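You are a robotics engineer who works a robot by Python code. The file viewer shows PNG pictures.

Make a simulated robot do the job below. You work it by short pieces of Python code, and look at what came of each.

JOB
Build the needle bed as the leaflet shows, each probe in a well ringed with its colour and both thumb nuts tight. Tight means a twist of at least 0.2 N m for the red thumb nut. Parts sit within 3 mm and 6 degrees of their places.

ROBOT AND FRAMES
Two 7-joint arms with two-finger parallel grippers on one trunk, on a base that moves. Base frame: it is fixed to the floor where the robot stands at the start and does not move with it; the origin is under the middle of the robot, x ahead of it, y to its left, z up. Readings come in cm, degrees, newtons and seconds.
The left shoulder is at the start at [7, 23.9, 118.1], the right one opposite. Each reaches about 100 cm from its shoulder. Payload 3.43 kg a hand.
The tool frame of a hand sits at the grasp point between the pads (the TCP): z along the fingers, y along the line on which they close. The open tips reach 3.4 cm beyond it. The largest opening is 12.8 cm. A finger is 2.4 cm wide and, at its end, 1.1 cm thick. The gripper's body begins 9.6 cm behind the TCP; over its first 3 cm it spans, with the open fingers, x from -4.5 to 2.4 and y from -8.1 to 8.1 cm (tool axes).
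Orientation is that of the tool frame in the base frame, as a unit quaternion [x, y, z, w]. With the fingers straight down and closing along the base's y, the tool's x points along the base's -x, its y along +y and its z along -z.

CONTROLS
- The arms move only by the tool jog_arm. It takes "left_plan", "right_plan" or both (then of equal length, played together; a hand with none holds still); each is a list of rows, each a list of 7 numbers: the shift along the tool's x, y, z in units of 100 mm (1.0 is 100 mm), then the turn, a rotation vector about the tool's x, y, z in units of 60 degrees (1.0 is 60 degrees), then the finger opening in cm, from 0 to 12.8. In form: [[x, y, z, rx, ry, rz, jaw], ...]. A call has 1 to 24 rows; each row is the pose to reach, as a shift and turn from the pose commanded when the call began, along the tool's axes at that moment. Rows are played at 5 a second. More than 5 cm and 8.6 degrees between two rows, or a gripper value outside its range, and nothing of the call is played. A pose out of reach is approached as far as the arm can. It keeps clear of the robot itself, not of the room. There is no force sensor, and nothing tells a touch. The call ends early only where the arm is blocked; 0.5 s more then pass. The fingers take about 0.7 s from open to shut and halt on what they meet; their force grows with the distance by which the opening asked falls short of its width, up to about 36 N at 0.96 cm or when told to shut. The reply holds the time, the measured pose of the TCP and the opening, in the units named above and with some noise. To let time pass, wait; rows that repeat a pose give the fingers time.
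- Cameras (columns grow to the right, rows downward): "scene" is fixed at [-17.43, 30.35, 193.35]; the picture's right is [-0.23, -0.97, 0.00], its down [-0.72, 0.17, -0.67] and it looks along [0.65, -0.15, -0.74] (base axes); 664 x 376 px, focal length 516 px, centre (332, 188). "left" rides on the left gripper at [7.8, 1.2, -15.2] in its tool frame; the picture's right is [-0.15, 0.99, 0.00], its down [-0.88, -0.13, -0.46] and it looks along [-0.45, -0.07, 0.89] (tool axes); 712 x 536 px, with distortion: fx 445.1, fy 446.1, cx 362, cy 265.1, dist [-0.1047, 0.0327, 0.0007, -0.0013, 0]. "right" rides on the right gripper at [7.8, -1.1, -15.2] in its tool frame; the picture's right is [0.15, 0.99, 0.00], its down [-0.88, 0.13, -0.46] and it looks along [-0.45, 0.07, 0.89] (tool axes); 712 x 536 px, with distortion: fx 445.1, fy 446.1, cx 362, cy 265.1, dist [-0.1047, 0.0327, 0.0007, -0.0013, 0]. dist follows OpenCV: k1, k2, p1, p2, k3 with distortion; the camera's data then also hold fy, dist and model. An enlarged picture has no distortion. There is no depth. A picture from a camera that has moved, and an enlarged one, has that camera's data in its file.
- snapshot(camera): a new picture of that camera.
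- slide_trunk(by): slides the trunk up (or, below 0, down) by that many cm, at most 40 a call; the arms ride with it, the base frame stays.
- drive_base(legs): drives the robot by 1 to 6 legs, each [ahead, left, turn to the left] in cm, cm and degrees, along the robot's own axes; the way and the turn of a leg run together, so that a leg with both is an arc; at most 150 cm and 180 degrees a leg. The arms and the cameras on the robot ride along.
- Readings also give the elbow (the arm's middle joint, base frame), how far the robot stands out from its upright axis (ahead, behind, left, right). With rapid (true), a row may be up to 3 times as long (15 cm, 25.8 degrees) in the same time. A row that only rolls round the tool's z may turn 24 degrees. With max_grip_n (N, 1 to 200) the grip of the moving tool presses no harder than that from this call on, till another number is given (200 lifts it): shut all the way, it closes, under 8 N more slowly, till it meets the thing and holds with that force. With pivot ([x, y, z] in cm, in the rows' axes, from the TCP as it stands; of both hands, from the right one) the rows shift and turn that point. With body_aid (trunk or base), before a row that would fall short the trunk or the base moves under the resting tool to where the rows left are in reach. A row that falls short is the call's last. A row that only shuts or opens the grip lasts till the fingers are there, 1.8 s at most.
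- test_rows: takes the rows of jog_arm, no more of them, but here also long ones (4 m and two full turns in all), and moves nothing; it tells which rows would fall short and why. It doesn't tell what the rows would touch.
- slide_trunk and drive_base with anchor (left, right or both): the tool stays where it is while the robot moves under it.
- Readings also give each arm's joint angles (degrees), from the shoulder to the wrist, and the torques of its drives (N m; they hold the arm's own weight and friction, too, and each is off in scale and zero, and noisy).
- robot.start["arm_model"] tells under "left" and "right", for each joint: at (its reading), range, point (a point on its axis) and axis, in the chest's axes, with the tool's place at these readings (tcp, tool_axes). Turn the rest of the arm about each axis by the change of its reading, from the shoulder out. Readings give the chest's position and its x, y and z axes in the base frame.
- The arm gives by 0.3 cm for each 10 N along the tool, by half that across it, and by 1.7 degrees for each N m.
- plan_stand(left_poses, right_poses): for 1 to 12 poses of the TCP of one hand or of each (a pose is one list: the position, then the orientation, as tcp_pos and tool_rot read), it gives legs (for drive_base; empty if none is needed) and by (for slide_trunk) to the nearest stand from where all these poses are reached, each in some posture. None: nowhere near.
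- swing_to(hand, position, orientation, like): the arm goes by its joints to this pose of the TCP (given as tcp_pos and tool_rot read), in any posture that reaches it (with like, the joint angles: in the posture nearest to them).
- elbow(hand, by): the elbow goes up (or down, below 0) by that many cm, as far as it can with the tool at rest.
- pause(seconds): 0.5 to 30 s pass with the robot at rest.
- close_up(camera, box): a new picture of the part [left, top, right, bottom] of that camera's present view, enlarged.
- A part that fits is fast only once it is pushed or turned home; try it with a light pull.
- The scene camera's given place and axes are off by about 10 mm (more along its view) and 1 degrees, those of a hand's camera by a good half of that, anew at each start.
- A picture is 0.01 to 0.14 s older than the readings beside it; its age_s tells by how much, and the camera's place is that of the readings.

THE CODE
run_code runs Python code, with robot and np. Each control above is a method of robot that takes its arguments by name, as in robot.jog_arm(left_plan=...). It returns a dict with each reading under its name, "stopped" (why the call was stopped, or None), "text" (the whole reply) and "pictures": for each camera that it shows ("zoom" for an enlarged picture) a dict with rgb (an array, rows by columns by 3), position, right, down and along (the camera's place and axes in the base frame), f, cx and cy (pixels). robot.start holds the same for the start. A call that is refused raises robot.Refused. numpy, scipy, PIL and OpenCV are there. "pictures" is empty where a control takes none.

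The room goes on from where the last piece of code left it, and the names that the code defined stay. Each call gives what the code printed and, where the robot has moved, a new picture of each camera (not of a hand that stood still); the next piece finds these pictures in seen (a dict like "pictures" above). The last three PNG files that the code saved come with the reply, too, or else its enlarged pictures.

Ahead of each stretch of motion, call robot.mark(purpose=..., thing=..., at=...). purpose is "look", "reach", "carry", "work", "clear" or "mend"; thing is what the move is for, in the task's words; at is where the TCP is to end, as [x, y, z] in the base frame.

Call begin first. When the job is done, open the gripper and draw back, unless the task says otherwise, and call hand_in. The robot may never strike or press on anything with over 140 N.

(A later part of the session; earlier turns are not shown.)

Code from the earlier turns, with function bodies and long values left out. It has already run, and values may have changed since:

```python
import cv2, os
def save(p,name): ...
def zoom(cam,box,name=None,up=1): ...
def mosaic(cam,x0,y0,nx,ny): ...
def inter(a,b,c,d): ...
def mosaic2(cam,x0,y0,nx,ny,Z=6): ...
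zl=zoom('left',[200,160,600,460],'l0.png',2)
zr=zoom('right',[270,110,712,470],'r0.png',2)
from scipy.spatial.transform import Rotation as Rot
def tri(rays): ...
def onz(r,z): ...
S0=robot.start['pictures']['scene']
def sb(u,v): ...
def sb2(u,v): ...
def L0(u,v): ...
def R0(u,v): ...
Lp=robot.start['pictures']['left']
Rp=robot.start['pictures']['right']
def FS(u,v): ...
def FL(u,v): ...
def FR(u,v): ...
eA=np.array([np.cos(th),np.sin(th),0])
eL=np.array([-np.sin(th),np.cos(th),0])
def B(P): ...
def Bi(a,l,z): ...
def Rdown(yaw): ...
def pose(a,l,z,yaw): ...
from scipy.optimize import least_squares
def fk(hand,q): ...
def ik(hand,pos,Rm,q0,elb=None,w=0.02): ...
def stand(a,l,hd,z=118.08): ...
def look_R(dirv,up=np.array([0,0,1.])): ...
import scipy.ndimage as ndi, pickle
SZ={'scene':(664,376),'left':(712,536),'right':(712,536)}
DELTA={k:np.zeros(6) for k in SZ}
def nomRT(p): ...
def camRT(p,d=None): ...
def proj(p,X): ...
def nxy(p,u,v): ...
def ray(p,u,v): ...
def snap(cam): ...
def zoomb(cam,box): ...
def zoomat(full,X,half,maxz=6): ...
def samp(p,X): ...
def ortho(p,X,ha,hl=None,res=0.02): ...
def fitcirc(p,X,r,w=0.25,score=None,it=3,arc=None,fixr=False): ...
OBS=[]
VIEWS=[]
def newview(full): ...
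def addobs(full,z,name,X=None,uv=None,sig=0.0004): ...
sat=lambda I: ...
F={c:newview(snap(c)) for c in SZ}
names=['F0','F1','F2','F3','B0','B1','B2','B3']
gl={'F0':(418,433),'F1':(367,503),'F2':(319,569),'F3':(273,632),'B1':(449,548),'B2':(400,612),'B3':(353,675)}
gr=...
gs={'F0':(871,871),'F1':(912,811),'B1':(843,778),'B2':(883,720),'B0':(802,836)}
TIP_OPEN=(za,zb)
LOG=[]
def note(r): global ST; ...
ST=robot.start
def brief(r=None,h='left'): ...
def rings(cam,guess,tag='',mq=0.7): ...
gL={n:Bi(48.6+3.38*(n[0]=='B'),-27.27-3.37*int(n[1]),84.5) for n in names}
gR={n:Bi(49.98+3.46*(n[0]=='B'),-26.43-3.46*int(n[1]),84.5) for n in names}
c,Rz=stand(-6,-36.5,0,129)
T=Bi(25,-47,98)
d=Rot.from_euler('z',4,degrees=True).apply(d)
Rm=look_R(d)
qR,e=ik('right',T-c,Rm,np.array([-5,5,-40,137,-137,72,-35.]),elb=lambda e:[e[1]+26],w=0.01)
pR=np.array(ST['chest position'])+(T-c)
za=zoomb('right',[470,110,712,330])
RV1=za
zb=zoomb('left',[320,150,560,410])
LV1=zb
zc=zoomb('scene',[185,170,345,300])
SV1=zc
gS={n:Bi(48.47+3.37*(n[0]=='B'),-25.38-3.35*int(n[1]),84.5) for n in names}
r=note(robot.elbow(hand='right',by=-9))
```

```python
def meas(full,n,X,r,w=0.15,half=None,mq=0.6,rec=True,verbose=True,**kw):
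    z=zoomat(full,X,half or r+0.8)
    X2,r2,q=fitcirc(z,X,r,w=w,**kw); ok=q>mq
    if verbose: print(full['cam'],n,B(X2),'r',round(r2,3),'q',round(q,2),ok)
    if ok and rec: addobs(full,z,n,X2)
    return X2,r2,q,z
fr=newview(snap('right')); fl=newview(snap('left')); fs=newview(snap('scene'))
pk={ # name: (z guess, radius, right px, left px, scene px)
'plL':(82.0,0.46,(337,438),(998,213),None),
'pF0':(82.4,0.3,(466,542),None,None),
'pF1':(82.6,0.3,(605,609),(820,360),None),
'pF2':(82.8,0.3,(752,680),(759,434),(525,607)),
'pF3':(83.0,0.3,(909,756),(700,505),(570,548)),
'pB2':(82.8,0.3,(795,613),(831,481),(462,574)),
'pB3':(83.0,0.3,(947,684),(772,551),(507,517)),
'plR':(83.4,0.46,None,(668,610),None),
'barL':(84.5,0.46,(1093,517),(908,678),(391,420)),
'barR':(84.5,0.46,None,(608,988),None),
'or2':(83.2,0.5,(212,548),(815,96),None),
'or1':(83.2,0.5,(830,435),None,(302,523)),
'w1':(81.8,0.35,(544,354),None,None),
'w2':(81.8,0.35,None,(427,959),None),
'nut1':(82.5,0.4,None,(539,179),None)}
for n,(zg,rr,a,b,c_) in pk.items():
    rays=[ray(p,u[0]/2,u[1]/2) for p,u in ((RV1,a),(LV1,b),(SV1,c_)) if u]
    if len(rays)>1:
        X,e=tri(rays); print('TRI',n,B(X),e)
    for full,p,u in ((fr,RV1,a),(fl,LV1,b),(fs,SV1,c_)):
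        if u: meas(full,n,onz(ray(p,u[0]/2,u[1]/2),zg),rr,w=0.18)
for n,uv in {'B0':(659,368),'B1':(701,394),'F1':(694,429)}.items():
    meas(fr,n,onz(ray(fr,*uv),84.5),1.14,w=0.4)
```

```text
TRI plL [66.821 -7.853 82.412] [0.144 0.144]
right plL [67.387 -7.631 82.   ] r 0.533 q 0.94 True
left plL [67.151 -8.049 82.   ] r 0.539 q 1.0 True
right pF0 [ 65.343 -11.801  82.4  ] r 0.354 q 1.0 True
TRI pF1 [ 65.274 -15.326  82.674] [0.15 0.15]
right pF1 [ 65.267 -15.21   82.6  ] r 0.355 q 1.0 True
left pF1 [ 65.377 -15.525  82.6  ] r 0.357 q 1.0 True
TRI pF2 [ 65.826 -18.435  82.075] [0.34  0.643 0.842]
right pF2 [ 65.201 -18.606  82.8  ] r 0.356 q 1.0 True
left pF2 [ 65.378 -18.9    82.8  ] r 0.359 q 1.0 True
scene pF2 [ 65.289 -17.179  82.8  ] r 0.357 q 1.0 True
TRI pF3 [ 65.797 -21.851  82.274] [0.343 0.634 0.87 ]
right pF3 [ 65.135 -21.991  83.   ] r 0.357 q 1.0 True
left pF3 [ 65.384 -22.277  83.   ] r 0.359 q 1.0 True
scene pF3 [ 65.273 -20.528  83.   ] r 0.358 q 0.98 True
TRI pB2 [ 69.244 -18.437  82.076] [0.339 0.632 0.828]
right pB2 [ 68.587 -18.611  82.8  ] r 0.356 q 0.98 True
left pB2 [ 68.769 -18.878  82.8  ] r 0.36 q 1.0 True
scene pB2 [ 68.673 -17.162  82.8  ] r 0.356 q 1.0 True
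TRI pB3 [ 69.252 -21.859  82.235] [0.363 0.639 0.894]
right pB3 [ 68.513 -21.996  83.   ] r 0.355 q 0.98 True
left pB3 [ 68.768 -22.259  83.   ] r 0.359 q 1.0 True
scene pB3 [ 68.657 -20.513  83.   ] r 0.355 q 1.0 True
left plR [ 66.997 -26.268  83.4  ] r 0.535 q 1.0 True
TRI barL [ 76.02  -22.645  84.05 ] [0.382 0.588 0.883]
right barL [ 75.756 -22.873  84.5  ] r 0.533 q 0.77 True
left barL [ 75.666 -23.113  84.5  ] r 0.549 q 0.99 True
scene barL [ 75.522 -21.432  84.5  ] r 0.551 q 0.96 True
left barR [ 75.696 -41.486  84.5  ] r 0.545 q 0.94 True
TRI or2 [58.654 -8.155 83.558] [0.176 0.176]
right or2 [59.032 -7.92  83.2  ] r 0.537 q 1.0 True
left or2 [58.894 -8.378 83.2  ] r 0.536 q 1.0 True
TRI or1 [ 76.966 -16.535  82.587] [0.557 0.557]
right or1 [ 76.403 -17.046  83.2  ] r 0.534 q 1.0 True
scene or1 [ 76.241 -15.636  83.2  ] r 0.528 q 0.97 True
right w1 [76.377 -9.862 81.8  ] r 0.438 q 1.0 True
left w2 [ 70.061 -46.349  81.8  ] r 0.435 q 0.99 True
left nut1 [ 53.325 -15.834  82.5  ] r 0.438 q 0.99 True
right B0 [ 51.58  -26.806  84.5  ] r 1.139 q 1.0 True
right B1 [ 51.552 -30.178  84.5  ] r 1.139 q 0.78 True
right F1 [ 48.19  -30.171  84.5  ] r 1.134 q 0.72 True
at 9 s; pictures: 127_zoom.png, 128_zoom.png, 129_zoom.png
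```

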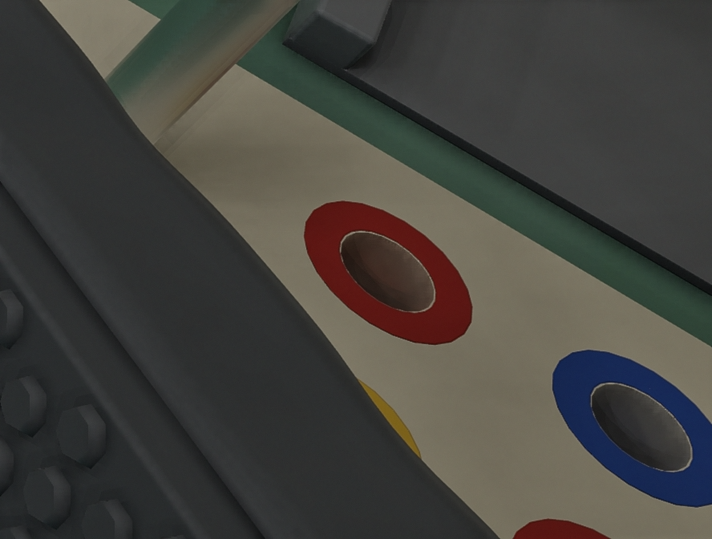

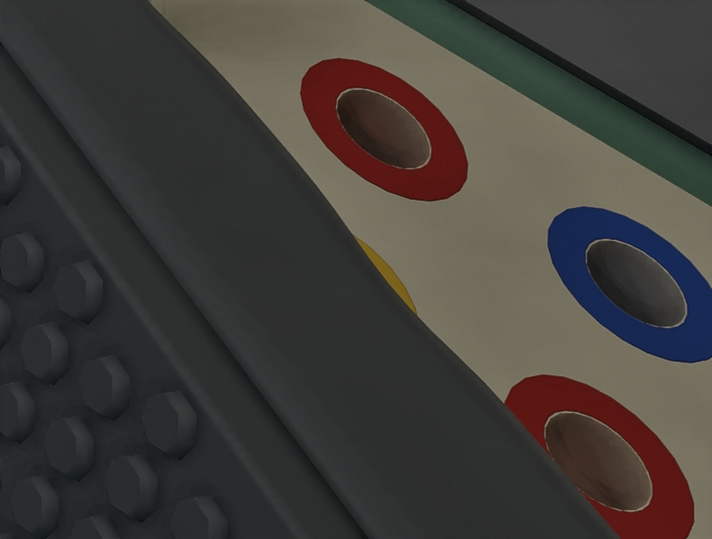

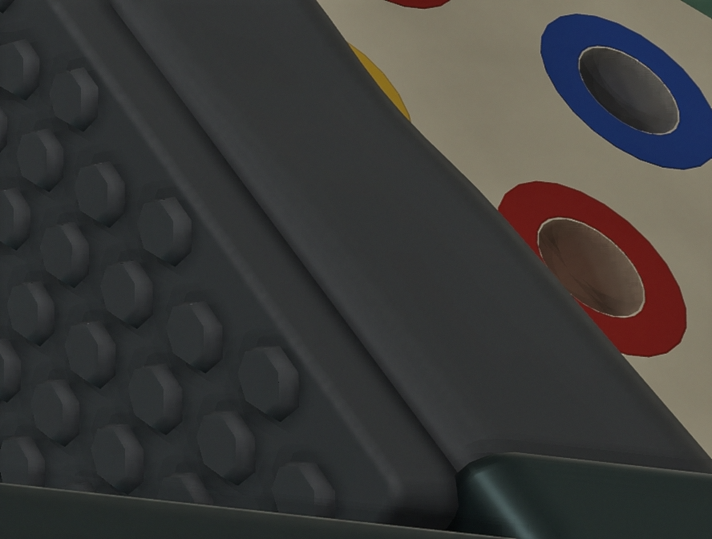

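```python
PT={}; EXTRA=[]  # EXTRA: functions(P,D)->residual array
ZG={n:84.5 for n in names}; ZG.update({n:v[0] for n,v in pk.items()})
def BA(verbose=True,spos=0.04,srot=0.0012):
    global BASOL
    pn=sorted({o['name'] for o in OBS}); vids=sorted({o['v'] for o in OBS if VIEWS[o['v']]['cam']!='scene'})
    cams=['scene','left','right']; pi={n:i for i,n in enumerate(pn)}; vi={v:i for i,v in enumerate(vids)}
    NR=[nomRT(v) for v in VIEWS]
    for n in pn:
        if n not in PT:
            o=[o for o in OBS if o['name']==n][0]; R,t=camRT(VIEWS[o['v']]); d=R@np.array([*o['xy'],1]); PT[n]=onz((t,d),ZG.get(n,83))
    x0=np.concatenate([DELTA[c] for c in cams]+[PT[n] for n in pn]+[VIEWS[v].get('adj',np.zeros(6)) for v in vids])
    ov=np.array([o['v'] for o in OBS]); op=np.array([pi[o['name']] for o in OBS]); oxy=np.array([o['xy'] for o in OBS]); osg=np.array([o['sig'] for o in OBS])
    Rn=np.array([r for r,t in NR]); tn=np.array([t for r,t in NR]); ci=np.array([cams.index(v['cam']) for v in VIEWS])
    zg=np.array([ZG.get(n,83) for n in pn]); wv=np.array([VIEWS[v].get('w',1.) for v in vids])
    def f(x,parts=False):
        D=x[:18].reshape(3,6); P=x[18:18+3*len(pn)].reshape(-1,3); A=x[18+3*len(pn):].reshape(-1,6)
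        Aall=np.zeros((len(VIEWS),6)); Aall[vids]=A
        R1=Rot.from_rotvec(Aall[:,3:]).as_matrix()@Rn
        t=tn+Aall[:,:3]+np.einsum('vij,vj->vi',R1,D[ci,:3]); R=R1@Rot.from_rotvec(D[ci,3:]).as_matrix()
        Y=np.einsum('oji,oj->oi',R[ov],P[op]-t[ov]); e=(Y[:,:2]/Y[:,2:]-oxy)
        if parts: return e
        Pd={n:P[i] for n,i in pi.items()}
        en=e/osg[:,None]; en=np.sign(en)*np.sqrt(2*4*(np.sqrt(1+en**2/4)-1))
        res=[en.ravel(),(D/np.array([[1,1,2,.017,.017,.017],[.5,.5,.7,.01,.01,.01],[.5,.5,.7,.01,.01,.01]])).ravel(),(A*wv[:,None]/np.array([spos]*3+[srot]*3)).ravel(),(P[:,2]-zg)/3]
        for g in EXTRA: res.append(np.ravel(g(Pd,dict(zip(cams,D)))))
        return np.concatenate(res)
    s=least_squares(f,x0,x_scale='jac',method='lm' if False else 'trf',max_nfev=30)
    x=s.x; C=np.linalg.pinv(s.jac.T@s.jac); sd=np.sqrt(np.diag(C))
    for i,c in enumerate(cams):
        DELTA[c]=x[6*i:6*i+6].copy()
        if verbose: print(c,DELTA[c][:3],np.degrees(DELTA[c][3:]),'+-',sd[6*i:6*i+3],np.degrees(sd[6*i+3:6*i+6]))
    for n,i in pi.items(): PT[n]=x[18+3*i:21+3*i].copy()
    A=x[18+3*len(pn):].reshape(-1,6)
    for v,i in vi.items(): VIEWS[v]['adj']=A[i].copy()
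    e=f(x,True); BASOL=dict(e=e,sd={n:sd[18+3*i:21+3*i] for n,i in pi.items()})
    if verbose:
        print('cost',round(2*s.cost,1),'n',len(s.fun)-len(x),'rms mrad',1000*np.sqrt((e**2).mean()))
        for k in np.argsort(-np.abs(e).max(1))[:3]: print('  worst',OBS[k]['name'],OBS[k]['v'],VIEWS[OBS[k]['v']]['cam'],1000*e[k])
def show(ns=None):
    for n in ns or sorted(PT): print(n,B(PT[n]),'+-',BASOL['sd'].get(n))
def showadj(last=99):
    for i,v in list(enumerate(VIEWS))[-last:]:
        if 'adj' in v: print(i,v['cam'],v['adj'][:3],np.degrees(v['adj'][3:]))
def flat(P,D):
    z=np.array([P[n][2] for n in names]); return (z-z.mean())/0.005
EXTRA=[flat]
BA(); show(); showadj()
```

```text
scene [-0.076 -0.263 -0.697] [ 0.41   0.061 -0.12 ] +- [0.747 0.763 0.726] [0.321 0.329 0.238]
left [ 0.76  -0.554 -0.724] [-0.245  0.071  0.035] +- [0.303 0.244 0.378] [0.228 0.255 0.256]
right [ 0.023 -0.438  0.316] [ 0.115 -0.014 -0.602] +- [0.217 0.246 0.387] [0.217 0.164 0.271]
cost 12.9 n 112 rms mrad 0.04812809339572515
  worst B2 4 right [0.166 0.025]
  worst F1 3 left [ 0.154 -0.077]
  worst B0 3 left [ 0.048 -0.15 ]
B0 [ 52.387 -26.424  84.658] +- [0.251 0.224 0.375]
B1 [ 52.405 -29.826  84.658] +- [0.259 0.217 0.375]
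B2 [ 52.42  -33.229  84.657] +- [0.267 0.214 0.375]
B3 [ 52.429 -36.628  84.657] +- [0.276 0.212 0.375]
F0 [ 48.991 -26.436  84.658] +- [0.247 0.218 0.375]
F1 [ 49.004 -29.837  84.658] +- [0.255 0.213 0.375]
F2 [ 49.017 -33.238  84.657] +- [0.262 0.21  0.375]
F3 [ 49.033 -36.64   84.657] +- [0.271 0.209 0.375]
barL [ 76.063 -22.22   85.049] +- [0.343 0.316 0.392]
barR [ 76.496 -41.027  84.5  ] +- [2.865 0.277 3.   ]
nut1 [ 53.826 -15.037  82.5  ] +- [1.008 0.282 3.   ]
or1 [ 76.808 -16.423  83.662] +- [0.337 0.347 0.403]
or2 [59.301 -7.484 83.6  ] +- [0.242 0.306 0.385]
pB2 [ 69.288 -18.052  83.082] +- [0.297 0.304 0.394]
pB3 [ 69.298 -21.453  83.267] +- [0.305 0.292 0.392]
pF0 [ 66.353 -11.206  82.4  ] +- [2.851 3.987 3.   ]
pF1 [ 65.865 -14.674  82.888] +- [0.275 0.304 0.392]
pF2 [ 65.88  -18.073  83.072] +- [0.281 0.29  0.39 ]
pF3 [ 65.896 -21.473  83.255] +- [0.289 0.278 0.388]
plL [67.542 -7.153 82.493] +- [0.271 0.344 0.403]
plR [ 67.654 -25.595  83.4  ] +- [1.908 0.37  3.   ]
w1 [77.582 -9.15  81.8  ] +- [3.441 4.931 3.   ]
w2 [ 70.785 -45.928  81.8  ] +- [2.721 0.424 3.   ]
1 left [-0.004  0.006 -0.002] [0.01  0.007 0.016]
2 right [ 0.022 -0.007 -0.004] [-0.021 -0.051 -0.042]
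3 left [-0.009  0.005  0.002] [ 0.007  0.016 -0.005]
4 right [-0.019  0.006 -0.005] [0.011 0.054 0.039]
6 right [ 0.    -0.005  0.007] [-0.003 -0.013 -0.002]
7 left [ 0.01  -0.005  0.   ] [-0.016 -0.027 -0.012]
at 9 s; pictures: none, as the robot has not moved
```

```python
robot.mark(purpose='reach',thing='probes in the rack',at=[59.4,-4.0,125.3])
r=note(robot.drive_base(legs=[[22.7,-29.0,0]])); print(r['text']); brief(); brief(h='right')
```

```text
t: 11.7
left_tcp_pos: [60.41, -4.7, 125.23]
left_tool_rot: [0.003, 1.0, 0.0, -0.001]
left_gripper_width: 12.8
left_joint angles: [93.7, 49.1, -51.3, 136.6, -55.7, 115.1, -83.8]
left_joint torques: [17.84, -0.91, 7.92, -3.62, 0.01, 0.2, 0.04]
left_elbow: [60.57, 25.16, 133.06]
right_tcp_pos: [53.05, -13.84, 97.95]
right_tool_rot: [0.602, 0.542, 0.436, -0.393]
right_gripper_width: 12.81
right_joint angles: [1.8, 10.8, -48.6, 136.7, -138.6, 63.0, -24.5]
right_joint torques: [6.38, -2.78, 0.14, 8.28, 0.56, -0.67, 0.04]
right_elbow: [33.87, -58.94, 86.69]
trunk travel left (down, up): [-77.1, 16.9]
robot x, y, heading: [23.32, -29.17, -0.2]
stands out: [45.5, 29.9, 63.1, 38.2]
chest position: [23.99, -29.4, 129.03]
chest axes: [[1.0, -0.0031, -0.003], [0.0031, 1.0, -0.0006], [0.003, 0.0006, 1.0]]
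t 11.7 stop None left tcpB [ 37.514 -47.584 125.23 ] z-axis [-0.002  0.    -1.   ] yaw -0.34 w 12.8
   q [93.7, 49.1, -51.3, 136.6, -55.7, 115.1, -83.8] tq [17.84, -0.91, 7.92, -3.62, 0.01, 0.2, 0.04] elbowB [ 59.6 -27.5 133.1] chest [23.99, -29.4, 129.03]
t 11.7 stop None right tcpB [ 25.805 -48.373  97.95 ] z-axis [ 0.099  0.945 -0.311] yaw -96.08 w 12.81
   q [1.8, 10.8, -48.6, 136.7, -138.6, 63.0, -24.5] tq [6.38, -2.78, 0.14, 8.28, 0.56, -0.67, 0.04] elbowB [-20.3 -64.9  86.7] chest [23.99, -29.4, 129.03]
at 12 s; pictures: scene, right, left
```

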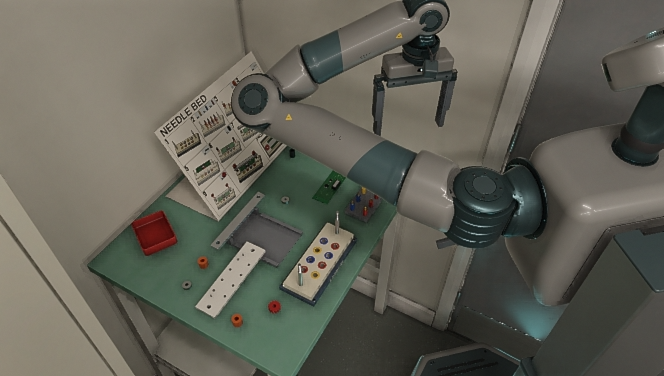

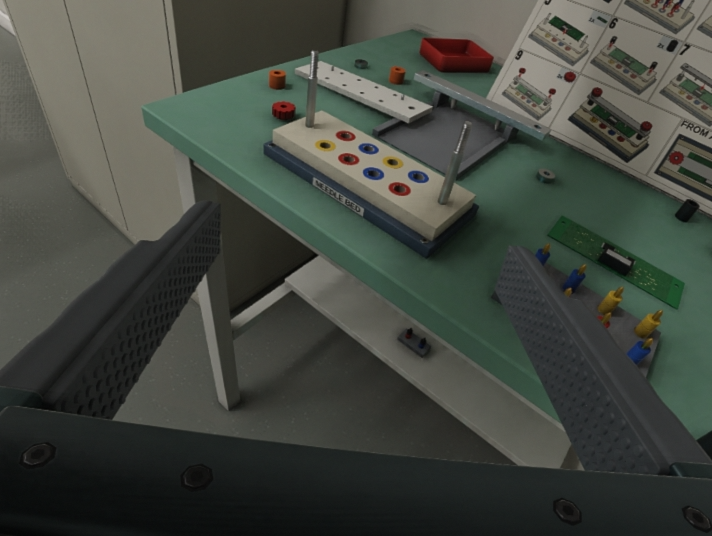

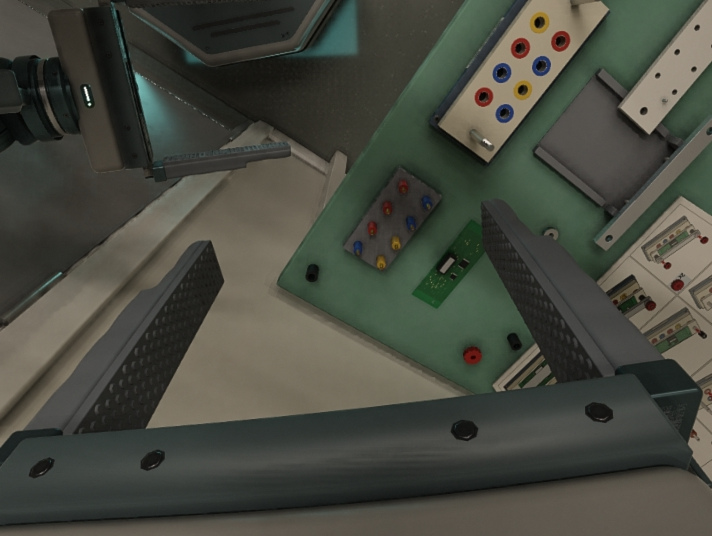

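```python
RAD={n:1.145 for n in names}
RAD.update({n:0.36 for n in pk if n[0]=='p'}); RAD.update(plL=.54,plR=.54,barL=.54,barR=.54,or1=.535,or2=.535,w1=.44,w2=.44,nut1=.44)
def survey(cam,ns=None,mq=0.75,w=0.25,verbose=False,tolr=0.03):
    full=newview(snap(cam)); W,H=SZ[cam]; got=[]
    for n in ns or list(RAD):
        if n not in PT: continue
        X=PT[n]; R,t=camRT(full)
        if (X-t)@R[:,2]<5: continue
        Y=(X-t)@R
        if np.hypot(Y[0],Y[1])/Y[2]>1.15: continue
        u,v=proj(full,X)
        if not(12<u<W-12 and 12<v<(H-12 if cam=='scene' else 440)): continue
        z=zoomat(full,X,RAD[n]+0.8)
        X2,r,q=fitcirc(z,X,RAD[n],w=min(w,RAD[n]*0.7))
        ok=q>mq and abs(r-RAD[n])<tolr+0.02*RAD[n]
        if verbose: print(cam,n,B(X2-X),round(r,3),round(q,2),ok)
        if ok: addobs(full,z,n,X2,sig=0.0003); got.append(n)
    print(cam,'view',full['vid'],got)
    return full
fl=survey('left',w=0.4,verbose=True); fr=survey('right',w=0.4,verbose=True); fs=survey('scene',w=0.3)
BA(); showadj(3)
def big(z,name,k=2,g=1.5): save(cv2.resize(np.clip(z['rgb']*g,0,255).astype(np.uint8),None,fx=k,fy=k,interpolation=cv2.INTER_CUBIC),name)
big(zoomb('right',[490,0,712,200]),'a.png')
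LV2=zoomb('left',[285,150,555,400]); big(LV2,'b.png')
RV2=zoomb('right',[255,35,490,260]); big(RV2,'c.png')
```

```text
left F0 [-0.05   0.077  0.   ] 1.148 1.0 True
left F1 [-0.048  0.071  0.   ] 1.147 1.0 True
left F2 [-0.043  0.066  0.   ] 1.146 1.0 True
left F3 [-0.041  0.059  0.   ] 1.146 1.0 True
left B0 [-0.038  0.09   0.   ] 1.147 1.0 True
left B1 [-0.04   0.082  0.   ] 1.147 1.0 True
left B2 [-0.037  0.074  0.   ] 1.148 1.0 True
left B3 [-0.035  0.069  0.   ] 1.146 1.0 True
left pF1 [-0.066  0.172  0.   ] 0.355 1.0 True
left pF2 [-0.067  0.159  0.   ] 0.356 1.0 True
left pF3 [-0.068  0.147  0.   ] 0.356 1.0 True
left pB2 [-0.066  0.158  0.   ] 0.356 1.0 True
left pB3 [-0.065  0.147  0.   ] 0.356 1.0 True
left plR [-0.059  0.188  0.   ] 0.534 1.0 True
left barR [ 0.001 -0.092  0.   ] 0.403 0.33 False
left w2 [-0.039 -0.094  0.   ] 0.643 0.39 False
left view 9 ['F0', 'F1', 'F2', 'F3', 'B0', 'B1', 'B2', 'B3', 'pF1', 'pF2', 'pF3', 'pB2', 'pB3', 'plR']
right F0 [-0.225 -0.053  0.   ] 1.152 0.99 True
right F1 [-0.216 -0.037  0.   ] 1.149 1.0 True
right F2 [-0.201 -0.021  0.   ] 1.149 1.0 True
right F3 [-0.185 -0.006  0.   ] 1.149 1.0 True
right B0 [-0.216 -0.019  0.   ] 1.151 1.0 True
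right B1 [-0.201 -0.007  0.   ] 1.151 1.0 True
right B2 [-0.19  -0.002  0.   ] 1.155 1.0 True
right B3 [-0.172  0.012  0.   ] 1.15 1.0 True
right plL [-0.233  0.111  0.   ] 0.534 0.36 False
right pF0 [-0.015 -0.088  0.   ] 0.311 0.48 False
right pF1 [-0.217  0.094  0.   ] 0.338 0.86 True
right pF2 [-0.21   0.098  0.   ] 0.344 0.93 True
right pF3 [-0.232  0.083  0.   ] 0.342 0.96 True
right pB2 [-0.206  0.11   0.   ] 0.34 0.92 True
right pB3 [-0.214  0.096  0.   ] 0.344 0.93 True
right plR [-0.095  0.212  0.   ] 0.515 0.8 True
right barL [-0.219  0.128  0.   ] 0.534 0.84 True
right barR [ 0.218 -0.175  0.   ] 0.669 0.29 False
right or1 [-0.234  0.126  0.   ] 0.531 0.99 True
right or2 [-0.246  0.056  0.   ] 0.531 0.99 True
right w1 [0.034 0.195 0.   ] 0.401 0.44 False
right w2 [-0.166 -0.174  0.   ] 0.301 0.47 False
right nut1 [0.06  0.174 0.   ] 0.645 0.32 False
right view 10 ['F0', 'F1', 'F2', 'F3', 'B0', 'B1', 'B2', 'B3', 'pF1', 'pF2', 'pF3', 'pB2', 'pB3', 'plR', 'barL', 'or1', 'or2']
scene view 11 ['F0', 'F1', 'F2', 'F3', 'B1', 'B2', 'B3', 'plL', 'pF1', 'pF2', 'pF3', 'pB2', 'pB3', 'plR', 'barL', 'barR', 'or1', 'or2', 'w2', 'nut1']
scene [-0.679 -0.004 -0.523] [ 0.503  0.334 -0.103] +- [0.445 0.405 0.39 ] [0.164 0.175 0.096]
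left [ 0.895 -0.588 -0.757] [-0.255 -0.094  0.138] +- [0.232 0.136 0.336] [0.12  0.126 0.098]
right [-0.043 -0.626  0.25 ] [ 0.044  0.042 -0.388] +- [0.168 0.136 0.357] [0.112 0.093 0.093]
cost 18.1 n 214 rms mrad 0.046521086905100845
  worst B2 4 right [0.171 0.014]
  worst B0 3 left [ 0.135 -0.162]
  worst B2 3 left [-0.045  0.147]
9 left [-0.002 -0.005 -0.002] [-0.015  0.007 -0.021]
10 right [0.005 0.005 0.003] [ 0.003  0.023 -0.051]
at 12 s; pictures: a.png, b.png, c.png
```

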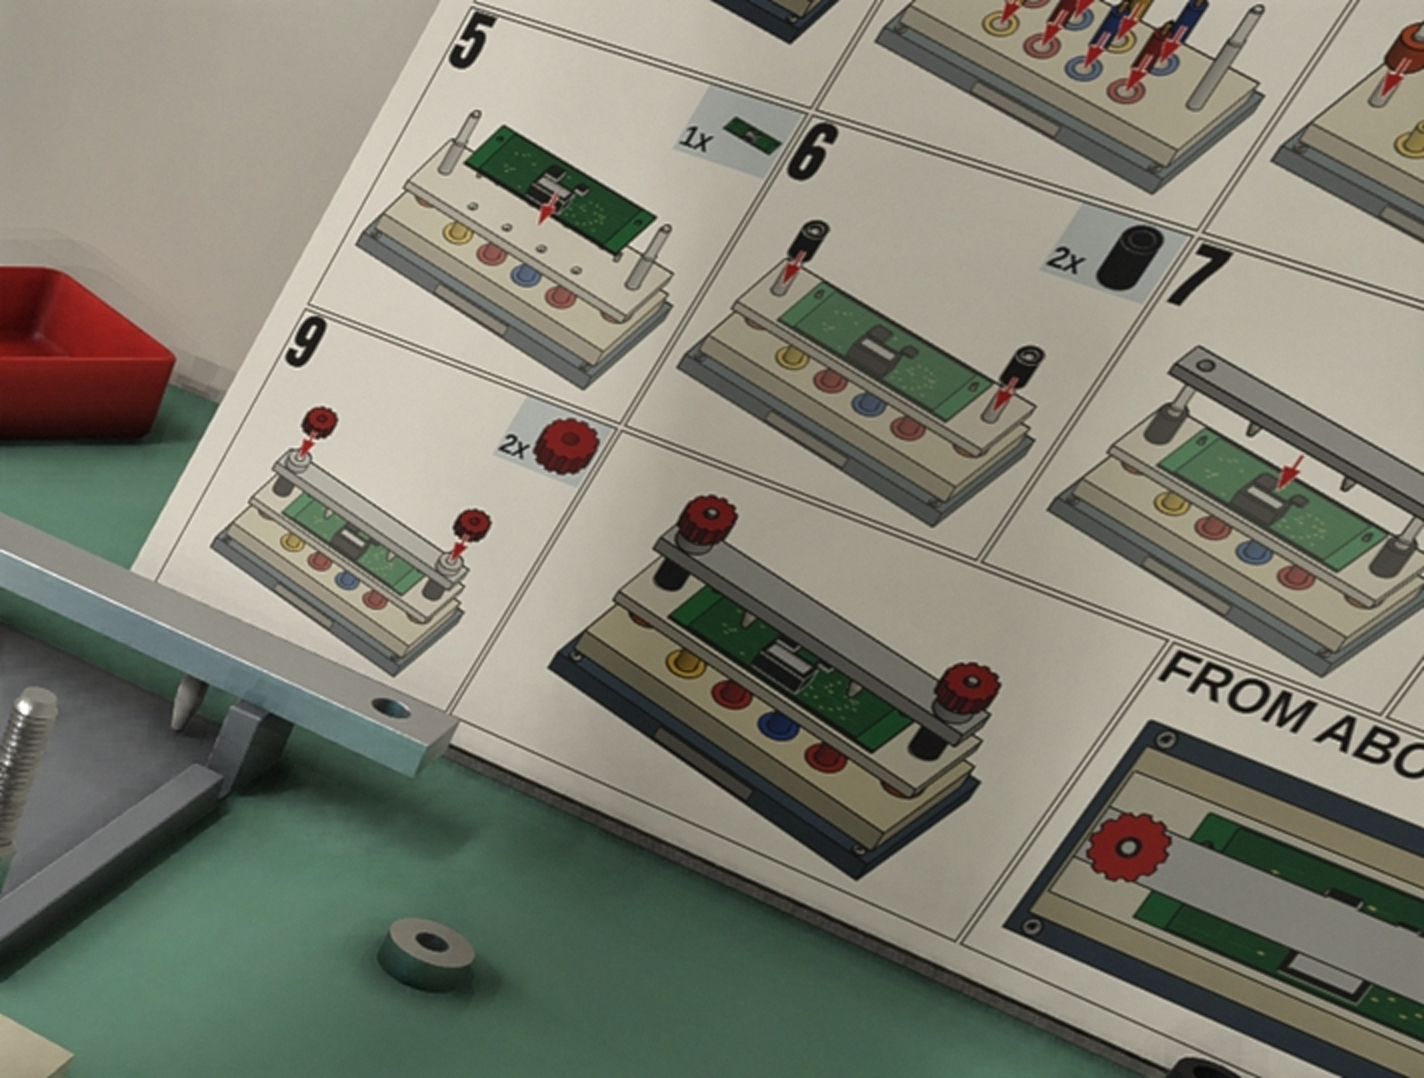

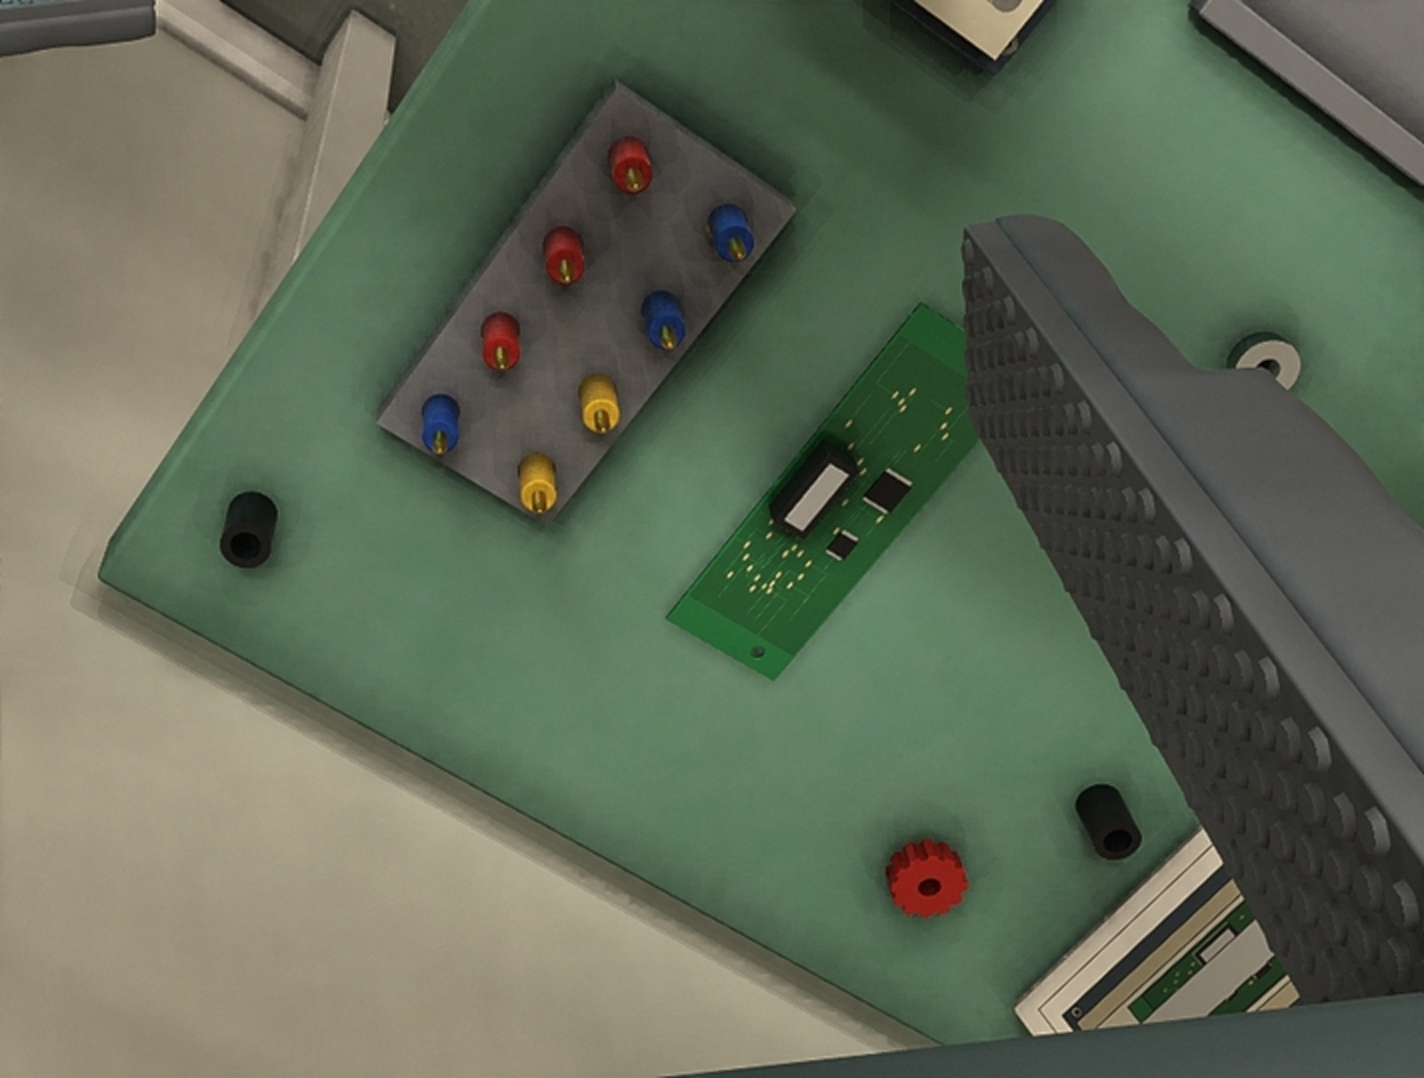

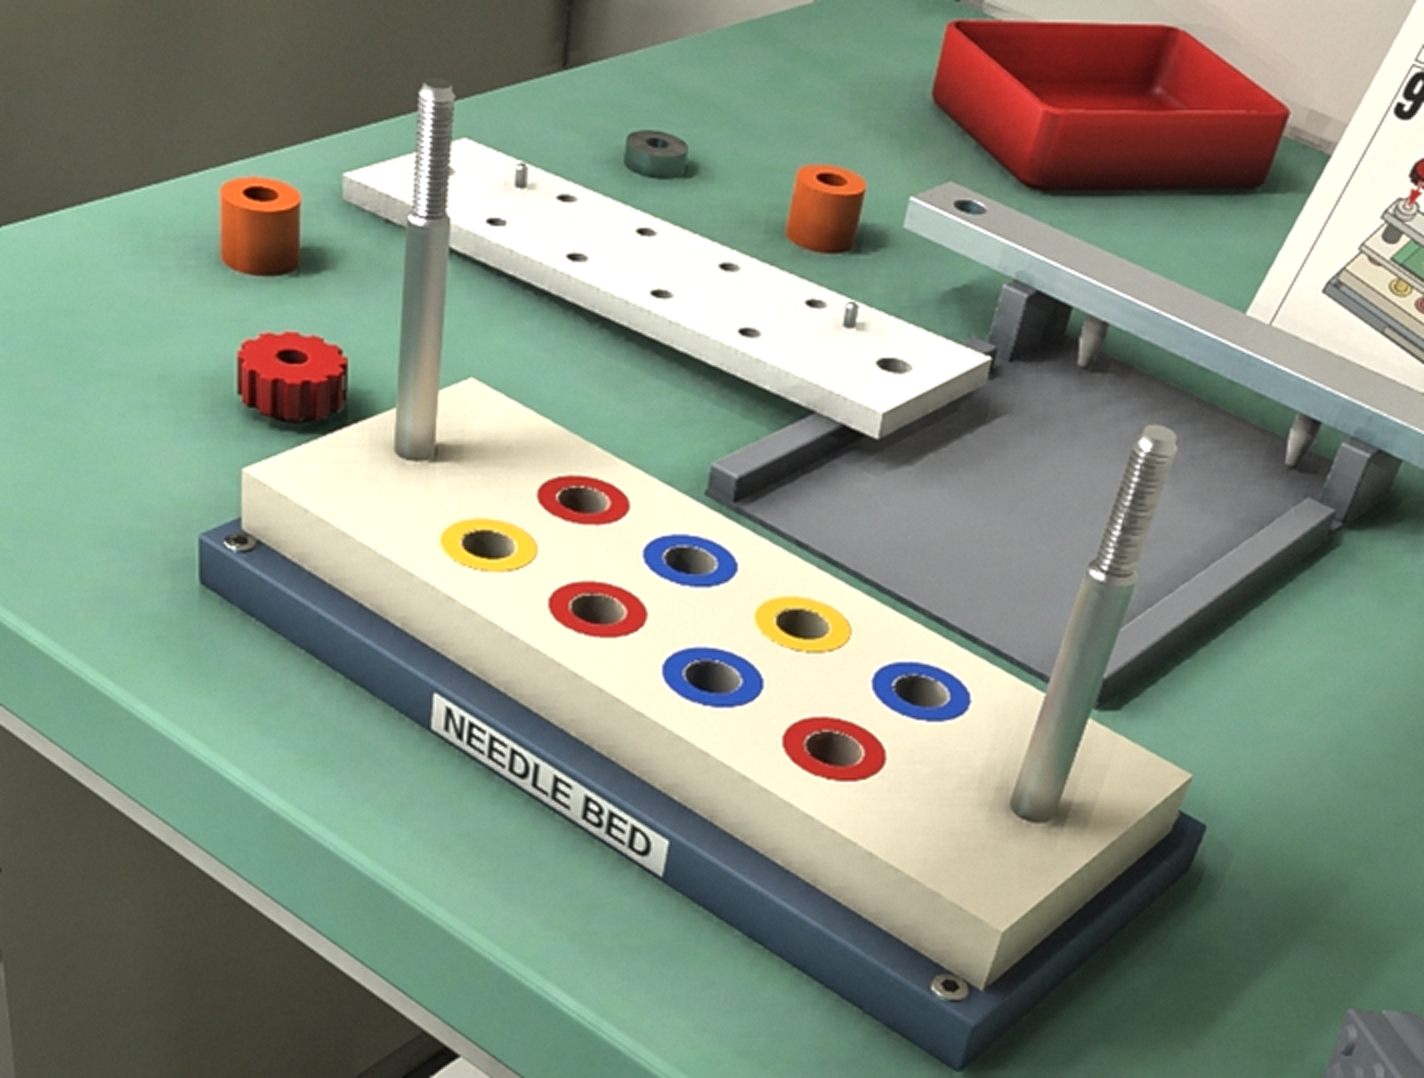

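```python
PAIRS={'left':[],'right':[]}
def addpair(h,r,p):
    Rt=Rot.from_quat(r[h+'_tool_rot']).as_matrix(); R,t=nomRT(p)
    PAIRS[h].append((Rt.T@R,Rt.T@(t-np.array(r[h+'_tcp_pos']))))
for h in ('left','right'):
    addpair(h,robot.start,robot.start['pictures'][h])
addpair('left',LOG[0],VIEWS[3]);addpair('right',LOG[0],VIEWS[4])
addpair('left',LOG[2],VIEWS[7]);addpair('right',LOG[2],VIEWS[6]);addpair('left',LOG[1],LV1);addpair('right',LOG[1],RV1)
addpair('left',LOG[3],VIEWS[9]);addpair('right',LOG[3],VIEWS[10])
for h in PAIRS:
    for R,t in PAIRS[h]: print(h,t,Rot.from_matrix(R).as_euler('ZXZ',degrees=True))
show(names)
c0=np.mean([PT[n] for n in names],0); ax=np.mean([PT[r+'0']-PT[r+'3'] for r in 'FB'],0); ax/=np.linalg.norm(ax)
print('bed centre',B(c0),'axis angle',np.degrees(np.arctan2(ax[1],ax[0])))
for n in ('F3','B3'):
    for f_ in (fl,fr):
        z=zoomat(f_,PT[n],1.5); X,r_,q=fitcirc(z,PT[n],0.6,w=0.12); print(n,r_,q,B(X-PT[n]))
zs=[zoomat(fl,c0-9.25*ax+[0,0,5],3),zoomat(fr,c0-9.25*ax+[0,0,7.5],2),zoomat(fr,Bi(52.3,-61,84),2.5),zoomat(fl,Bi(50,-55,84),3)]
def grid(zs,name,g=1.5,nc=2):
    ims=[np.clip((z['rgb'] if isinstance(z,dict) else z)*float(g),0,255).astype(np.uint8) for z in zs]
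    h=max(i.shape[0] for i in ims); w=max(i.shape[1] for i in ims)
    ims=[np.pad(i,((0,h-i.shape[0]),(0,w-i.shape[1]),(0,0))) for i in ims]
    while len(ims)%nc: ims.append(np.zeros((h,w,3),np.uint8))
    save(np.vstack([np.hstack(ims[i:i+nc]) for i in range(0,len(ims),nc)]),name)
grid(zs,'a.png'); ZS=zs
print([z['rgb'].shape for z in zs])
```

```text
left [  7.771   1.15  -15.349] [-81.445  27.335 179.926]
left [  7.771   1.079 -15.341] [ -81.655   27.199 -179.964]
left [  8.001   1.039 -15.33 ] [ -81.85    27.198 -179.759]
left [  8.021   1.039 -15.33 ] [ -81.842   27.232 -179.766]
left [  7.768   1.134 -15.425] [-81.807  27.012 179.963]
right [  7.739  -0.935 -15.206] [-98.206  27.103 179.588]
right [  7.558  -1.165 -15.135] [-98.324  27.079 179.811]
right [  7.76   -1.156 -15.206] [ -98.438   27.19  -179.996]
right [  7.76   -1.166 -15.207] [ -98.544   27.182 -179.866]
right [  7.67   -1.09  -15.161] [-98.201  27.05  179.678]
F0 [ 48.951 -26.389  84.729] +- [0.208 0.192 0.29 ]
F1 [ 48.955 -29.788  84.729] +- [0.209 0.191 0.29 ]
F2 [ 48.959 -33.189  84.728] +- [0.209 0.191 0.29 ]
F3 [ 48.965 -36.592  84.729] +- [0.21 0.19 0.29]
B0 [ 52.348 -26.379  84.73 ] +- [0.209 0.193 0.289]
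B1 [ 52.355 -29.783  84.73 ] +- [0.209 0.192 0.289]
B2 [ 52.362 -33.187  84.729] +- [0.21  0.192 0.289]
B3 [ 52.363 -36.585  84.729] +- [0.211 0.191 0.289]
bed centre [ 50.657 -31.486  84.729] axis angle 137.38200473900295
F3 0.642677012890263 0.9222222222222223 [0.039 0.007 0.   ]
F3 0.6465242399766395 0.9222222222222223 [-0.015  0.009  0.   ]
B3 0.6429234279228264 0.9666666666666667 [0.049 0.003 0.   ]
B3 0.6442153002617411 0.8777777777777778 [-0.001  0.02   0.   ]
[(539, 712, 3), (539, 712, 3), (539, 712, 3), (539, 712, 3)]
at 12 s; pictures: a.png
```

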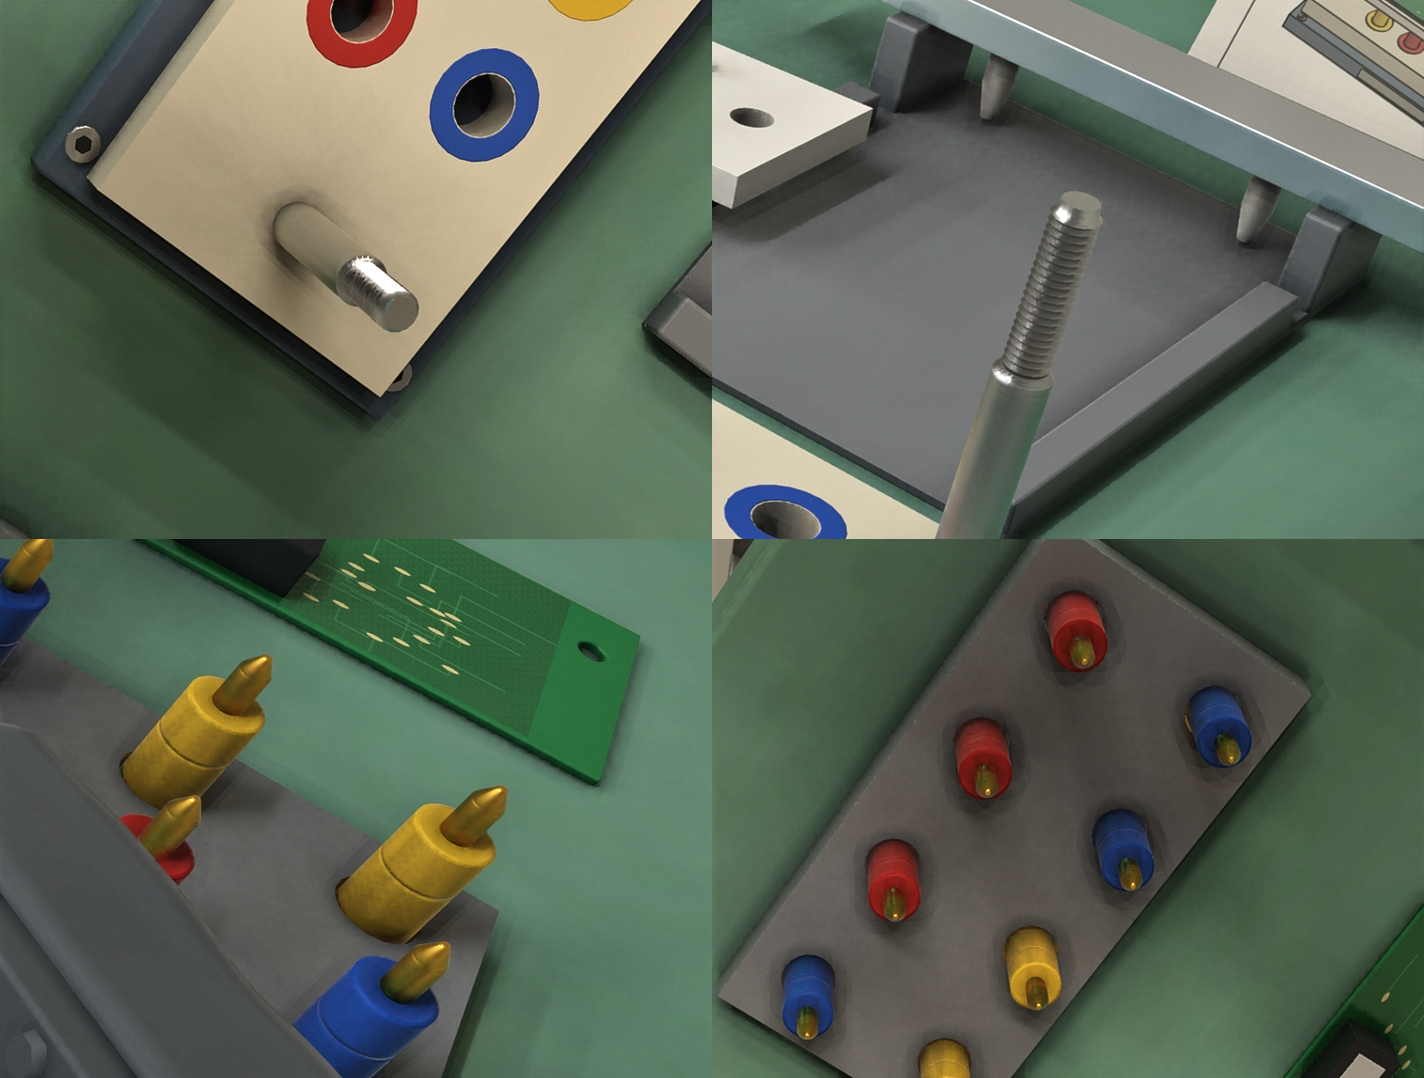

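```python
for i in (1,3,7,9): print(i,VIEWS[i]['position'],VIEWS[i]['along'])
for l in LOG: print(l['left_tcp_pos'],l['chest position'])
def T2(*a):
    X,e=tri([ray(p,u,v) for p,u,v in a]); return X,e
def PR(n,*a):
    X,e=T2(*a); print(n,B(X),e); return X
tipY2=PR('tipY2',(ZS[2],268,658-539),(ZS[3],1038-712,1003-539))
tipB3=PR('tipB3',(ZS[2],446,945-539),(ZS[3],807-712,1033-539))
tipR2=PR('tipR2',(ZS[2],197,799-539),(ZS[3],895-712,915-539))
pt2=PR('post2 top',(ZS[0],401,311),(ZS[1],1081-712,204))
print('post2 nominal',B(c0-9.35*ax))
# heights on a vertical axis
def zon(p,u,v,X):
    o,d=ray(p,u,v); s=((X[:2]-o[:2])@d[:2])/(d[:2]@d[:2]); return (o+s*d)[2]
print('shoulder',zon(ZS[1],1023-712,373,pt2),'Y2 body top',zon(ZS[2],228,708-539,tipY2),'Y2 rack',zon(ZS[2],160,773-539,tipY2))
X,r_,q=fitcirc(ZS[2],[*tipY2[:2],zon(ZS[2],228,708-539,tipY2)],0.56,w=0.1); print('probe top',B(X),r_,q)
X,r_,q=fitcirc(ZS[0],[*pt2[:2],84.73],0.48,w=0.1); print('post base',B(X),r_,q)
# finger tips in the tool frame
RTC=Rot.from_matrix([p[0] for p in PAIRS['left']]).mean().as_matrix(); TTC=np.array([7.8,1.15,-15.25])
def toolray(z,u,v):
    d=DELTA['left']; R=RTC@Rot.from_rotvec(d[3:]).as_matrix(); t=TTC+RTC@d[:3]
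    dd=R@np.array([*nxy(z,u,v),1]); return t,dd/np.linalg.norm(dd)
za,zb=TIP_OPEN
for z,u,v in ((za,248,243),(za,333,492),(zb,243,168),(zb,247,430)):
    print(onz(toolray(z,u,v),3.4))
```

```text
1 [ 28.75  26.11 129.64] [ 0.451 -0.068 -0.89 ]
3 [ 28.92  26.08 140.51] [ 0.449 -0.068 -0.891]
7 [ 28.8   26.07 140.66] [ 0.449 -0.067 -0.891]
9 [ 52.68  -3.52 140.67] [ 0.447 -0.067 -0.892]
[36.63, 24.97, 125.14] [0.5, 0.1, 129.01]
[36.71, 25.01, 125.31] [0.42, 0.1, 129.1]
[36.74, 25.0, 125.3] [0.37, 0.12, 129.05]
[60.41, -4.7, 125.23] [23.99, -29.4, 129.03]
tipY2 [ 51.668 -58.631  86.071] [0.032 0.032]
tipB3 [ 47.697 -62.239  86.066] [0.031 0.031]
tipR2 [ 47.703 -58.662  86.054] [0.023 0.023]
post2 top [ 50.685 -40.649  93.352] [0.006 0.006]
post2 nominal [ 50.671 -40.836  84.729]
shoulder 90.4789290607761 Y2 body top 84.90936317400008 Y2 rack 83.11716183458668
probe top [ 51.728 -58.658  84.909] 0.6008834595287471 0.7444444444444445
post base [ 50.691 -40.676  84.73 ] 0.4948095637528635 0.6333333333333333
[ 1.14 -6.19  3.4 ]
[-1.198 -6.182  3.4  ]
[1.157 6.537 3.4  ]
[-1.122  6.514  3.4  ]
at 12 s; pictures: none, as the robot has not moved
```

```python
Lp['cam']='left';Rp['cam']='right'
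for n,p,uv,z in [('bench R1',LV2,(51,288.5),81.5),('bench R2',LV2,(470,521.5),81.5),('door floor',Lp,(180,217),0),('door floor',Rp,(260,126),0),('skirt foot',Rp,(377,256),0),('skirt top',Rp,(300,186),7),('leaf corner',LV2,(508,505),81.5),('leaf edge',LV2,(600,415),81.5)]:
    print(n,B(onz(ray(p,*uv),z)))
for d in np.arange(1.0,2.2,0.2):
    an=np.linspace(0,2*np.pi,200); uv=proj(ZS[0],PT['B3']+np.c_[.64*np.cos(an),.64*np.sin(an),0*an-d]); 
    k=np.argmin(abs(uv[:,1]-96)-uv[:,0]*0.3); print(round(d,1),uv[k])
# ---------- motion tools
def Tm(p,R):
    T=np.eye(4);T[:3,:3]=R.as_matrix() if isinstance(R,Rot) else R;T[:3,3]=p;return T
def tool_from_cam(p):
    R,t=nomRT(p); Rt=R@RTC.T; return Tm(t-Rt@TTC,Rt)
def meas_T(): return tool_from_cam(snap('left'))
def yawof(T): return np.degrees(np.arctan2(-T[1,0],-T[0,0]))
def tiltof(T): return np.degrees([T[:3,2]@eA,T[:3,2]@eL])
CMD=meas_T(); JAW=12.8
from scipy.spatial.transform import Slerp
def path(wps,v=4.0,w=8.0,rad=3.0,ease=2.0,vend=None,nmax=24,T0=None):
    """wps: list of (pos,Rot or None,jaw or None); returns poses+jaws, corners rounded, eased at both ends"""
    T0=CMD if T0 is None else T0
    P=[T0[:3,3]];Rs=[Rot.from_matrix(T0[:3,:3])];J=[JAW]
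    for p,R,j in wps: P.append(np.array(p,float));Rs.append(Rs[-1] if R is None else R);J.append(J[-1] if j is None else j)
    P=np.array(P);n=len(P)
    us=np.linspace(0,n-1,400*(n-1)+1); pos=np.stack([np.interp(us,np.arange(n),P[:,k]) for k in range(3)],1)
    for i in range(1,n-1):
        la,lb=np.linalg.norm(P[i]-P[i-1]),np.linalg.norm(P[i+1]-P[i])
        if min(la,lb)<1e-6: continue
        ri=rad[i-1] if np.ndim(rad) else rad
        fa,fb=min(ri/la,0.5),min(ri/lb,0.5); A_=P[i]+(P[i-1]-P[i])*fa; C_=P[i]+(P[i+1]-P[i])*fb
        m=(us>=i-fa)&(us<=i+fb); s=np.where(us[m]<i,0.5*(us[m]-(i-fa))/fa,0.5+0.5*(us[m]-i)/fb)[:,None]
        pos[m]=(1-s)**2*A_+2*s*(1-s)*P[i]+s**2*C_
    rots=Slerp(np.arange(n),Rot.concatenate(Rs))(us); jw=np.interp(us,np.arange(n),J)
    vs=np.array(v,float)[np.minimum(us[:-1].astype(int),n-2)] if np.ndim(v) else v
    ds=np.maximum(np.linalg.norm(np.diff(pos,axis=0),axis=1)/vs,np.degrees((rots[:-1].inv()*rots[1:]).magnitude())/w)+1e-9
    S=np.r_[0,np.cumsum(ds)]; tot=S[-1]
    for N in range(1,200):
        k=np.arange(N)+0.5; sp=np.minimum(1,np.minimum(k,N-k)/(ease+1e-9)) if ease else np.ones(N)
        if sp.sum()>=tot-1e-6: break
    si=np.cumsum(sp)/sp.sum()*tot; ui=np.clip(np.interp(si,S,us),0,n-1); ui[-1]=n-1
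    ro=Slerp(np.arange(n),Rot.concatenate(Rs))(ui)
    return [(Tm([np.interp(u,us,pos[:,k]) for k in range(3)],ro[i]),float(np.interp(u,us,jw))) for i,u in enumerate(ui)]
def rows_of(seq,T0):
    rows=[]
    for T,j in seq:
        D=np.linalg.inv(T0)@T
        rows.append([*(D[:3,3]/10).tolist(),*(np.degrees(Rot.from_matrix(D[:3,:3]).as_rotvec())/60).tolist(),float(np.clip(j,0,12.8))])
    return rows
def play(seq,quiet=False,**kw):
    global CMD,JAW,MT
    for i in range(0,len(seq),24):
        part=seq[i:i+24]
        r=note(robot.jog_arm(left_plan=rows_of(part,CMD),**kw))
        CMD=part[-1][0].copy(); JAW=part[-1][1]
        p=snap('left'); MT=tool_from_cam(p); addpair('left',r,p)
        if r['stopped']:
            print('STOPPED',r['stopped'],r['text'][:300]); CMD=MT.copy(); raise RuntimeError('stopped')
    if not quiet:
        print('t',r['t'],'rows',len(seq),'cam-tcp',B(MT[:3,3]),'err',B(MT[:3,3]-CMD[:3,3]),'yaw',round(yawof(MT),2),'tilt',tiltof(MT),'w',r['left_gripper_width'])
        print('   read-cam',B(np.array(r['left_tcp_pos'])-MT[:3,3]),'q',r['left_joint angles'],'tq',r['left_joint torques'],'elb',B(np.array(r['left_elbow'])).round(0),'chest',r['chest position'][2])
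    return r
def test(seq): return robot.test_rows(left_plan=rows_of(seq[:24],CMD))['text']
YB=137.38
seq=path([(Bi(51.7,-58.6,101),Rdown(YB-12),2.6),(Bi(51.7,-58.6,94),Rdown(YB),2.6)],rad=5,w=8.3,ease=1.5)
print(len(seq),test(seq)); print(B(CMD[:3,3]),yawof(CMD),tiltof(CMD))
```

```text
bench R1 [ 41.525 -75.307  81.5  ]
bench R2 [ 81.806 -75.329  81.5  ]
door floor [ 19.101 -76.187   0.   ]
door floor [ 18.507 -76.554   0.   ]
skirt foot [ 72.251 -75.563   0.   ]
skirt top [ 38.106 -77.348   7.   ]
leaf corner [ 83.235 -72.165  81.5  ]
leaf edge [ 82.995 -61.113  81.5  ]
1.0 [499.52   95.857]
1.2 [496.697  95.508]
1.4 [493.737  96.146]
1.6 [490.864  95.802]
1.8 [487.77   96.431]
2.0 [484.85   96.083]
2.2 [481.922  95.733]
19 every row is in reach
[ 37.506 -47.572 125.379] -0.15259065248581205 [-0.225  0.206]
at 12 s; pictures: scene
```

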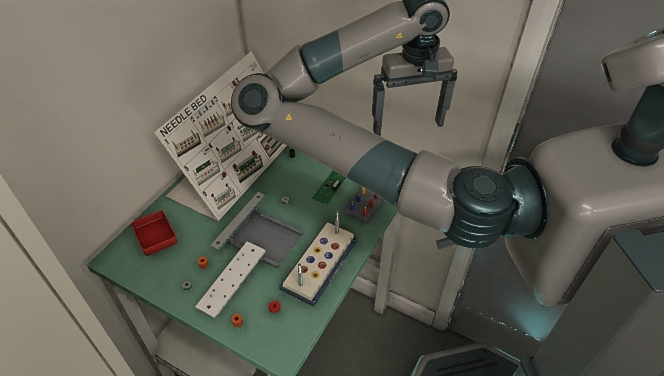

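```python
robot.mark(purpose='reach',thing='yellow probe',at=Bi(51.7,-58.6,86.9).tolist())
seq=path([(Bi(51.4,-57.0,105),Rdown(YB),2.6)],w=8.3,ease=2)
play(seq)
fl=survey('left',w=0.4,verbose=True)
```

```text
t 17.1 rows 19 cam-tcp [ 51.101 -56.716 105.278] err [-0.299  0.284  0.278] yaw 137.12 tilt [-0.111 -0.147] w 2.57
   read-cam [ 0.075 -0.114 -0.028] q [89.5, 55.0, -89.4, 118.2, -90.3, 90.1, 20.6] tq [20.73, -0.89, 10.66, 0.36, 0.03, 0.26, 0.11] elb [ 60. -24. 129.] chest 128.96
left F0 [-0.091 -0.049  0.   ] 1.096 0.27 False
left F1 [ 0.014 -0.247  0.   ] 0.942 0.27 False
left F2 [ 0.162 -0.007  0.   ] 1.348 0.24 False
left F3 [0.099 0.06  0.   ] 1.221 0.28 False
left B0 [ 0.222 -0.015  0.   ] 1.112 0.18 False
left B1 [-0.014 -0.183  0.   ] 0.866 0.21 False
left B2 [0.233 0.081 0.   ] 0.774 0.24 False
left B3 [0.291 0.062 0.   ] 1.136 0.27 False
left plR [-0.153  0.024  0.   ] 0.373 0.23 False
left barR [-0.155 -0.125  0.   ] 0.499 0.26 False
left w2 [0.067 0.198 0.   ] 0.364 0.41 False
left view 12 []
at 17 s; pictures: scene, left, 222_zoom.png, 223_zoom.png, 224_zoom.png
```

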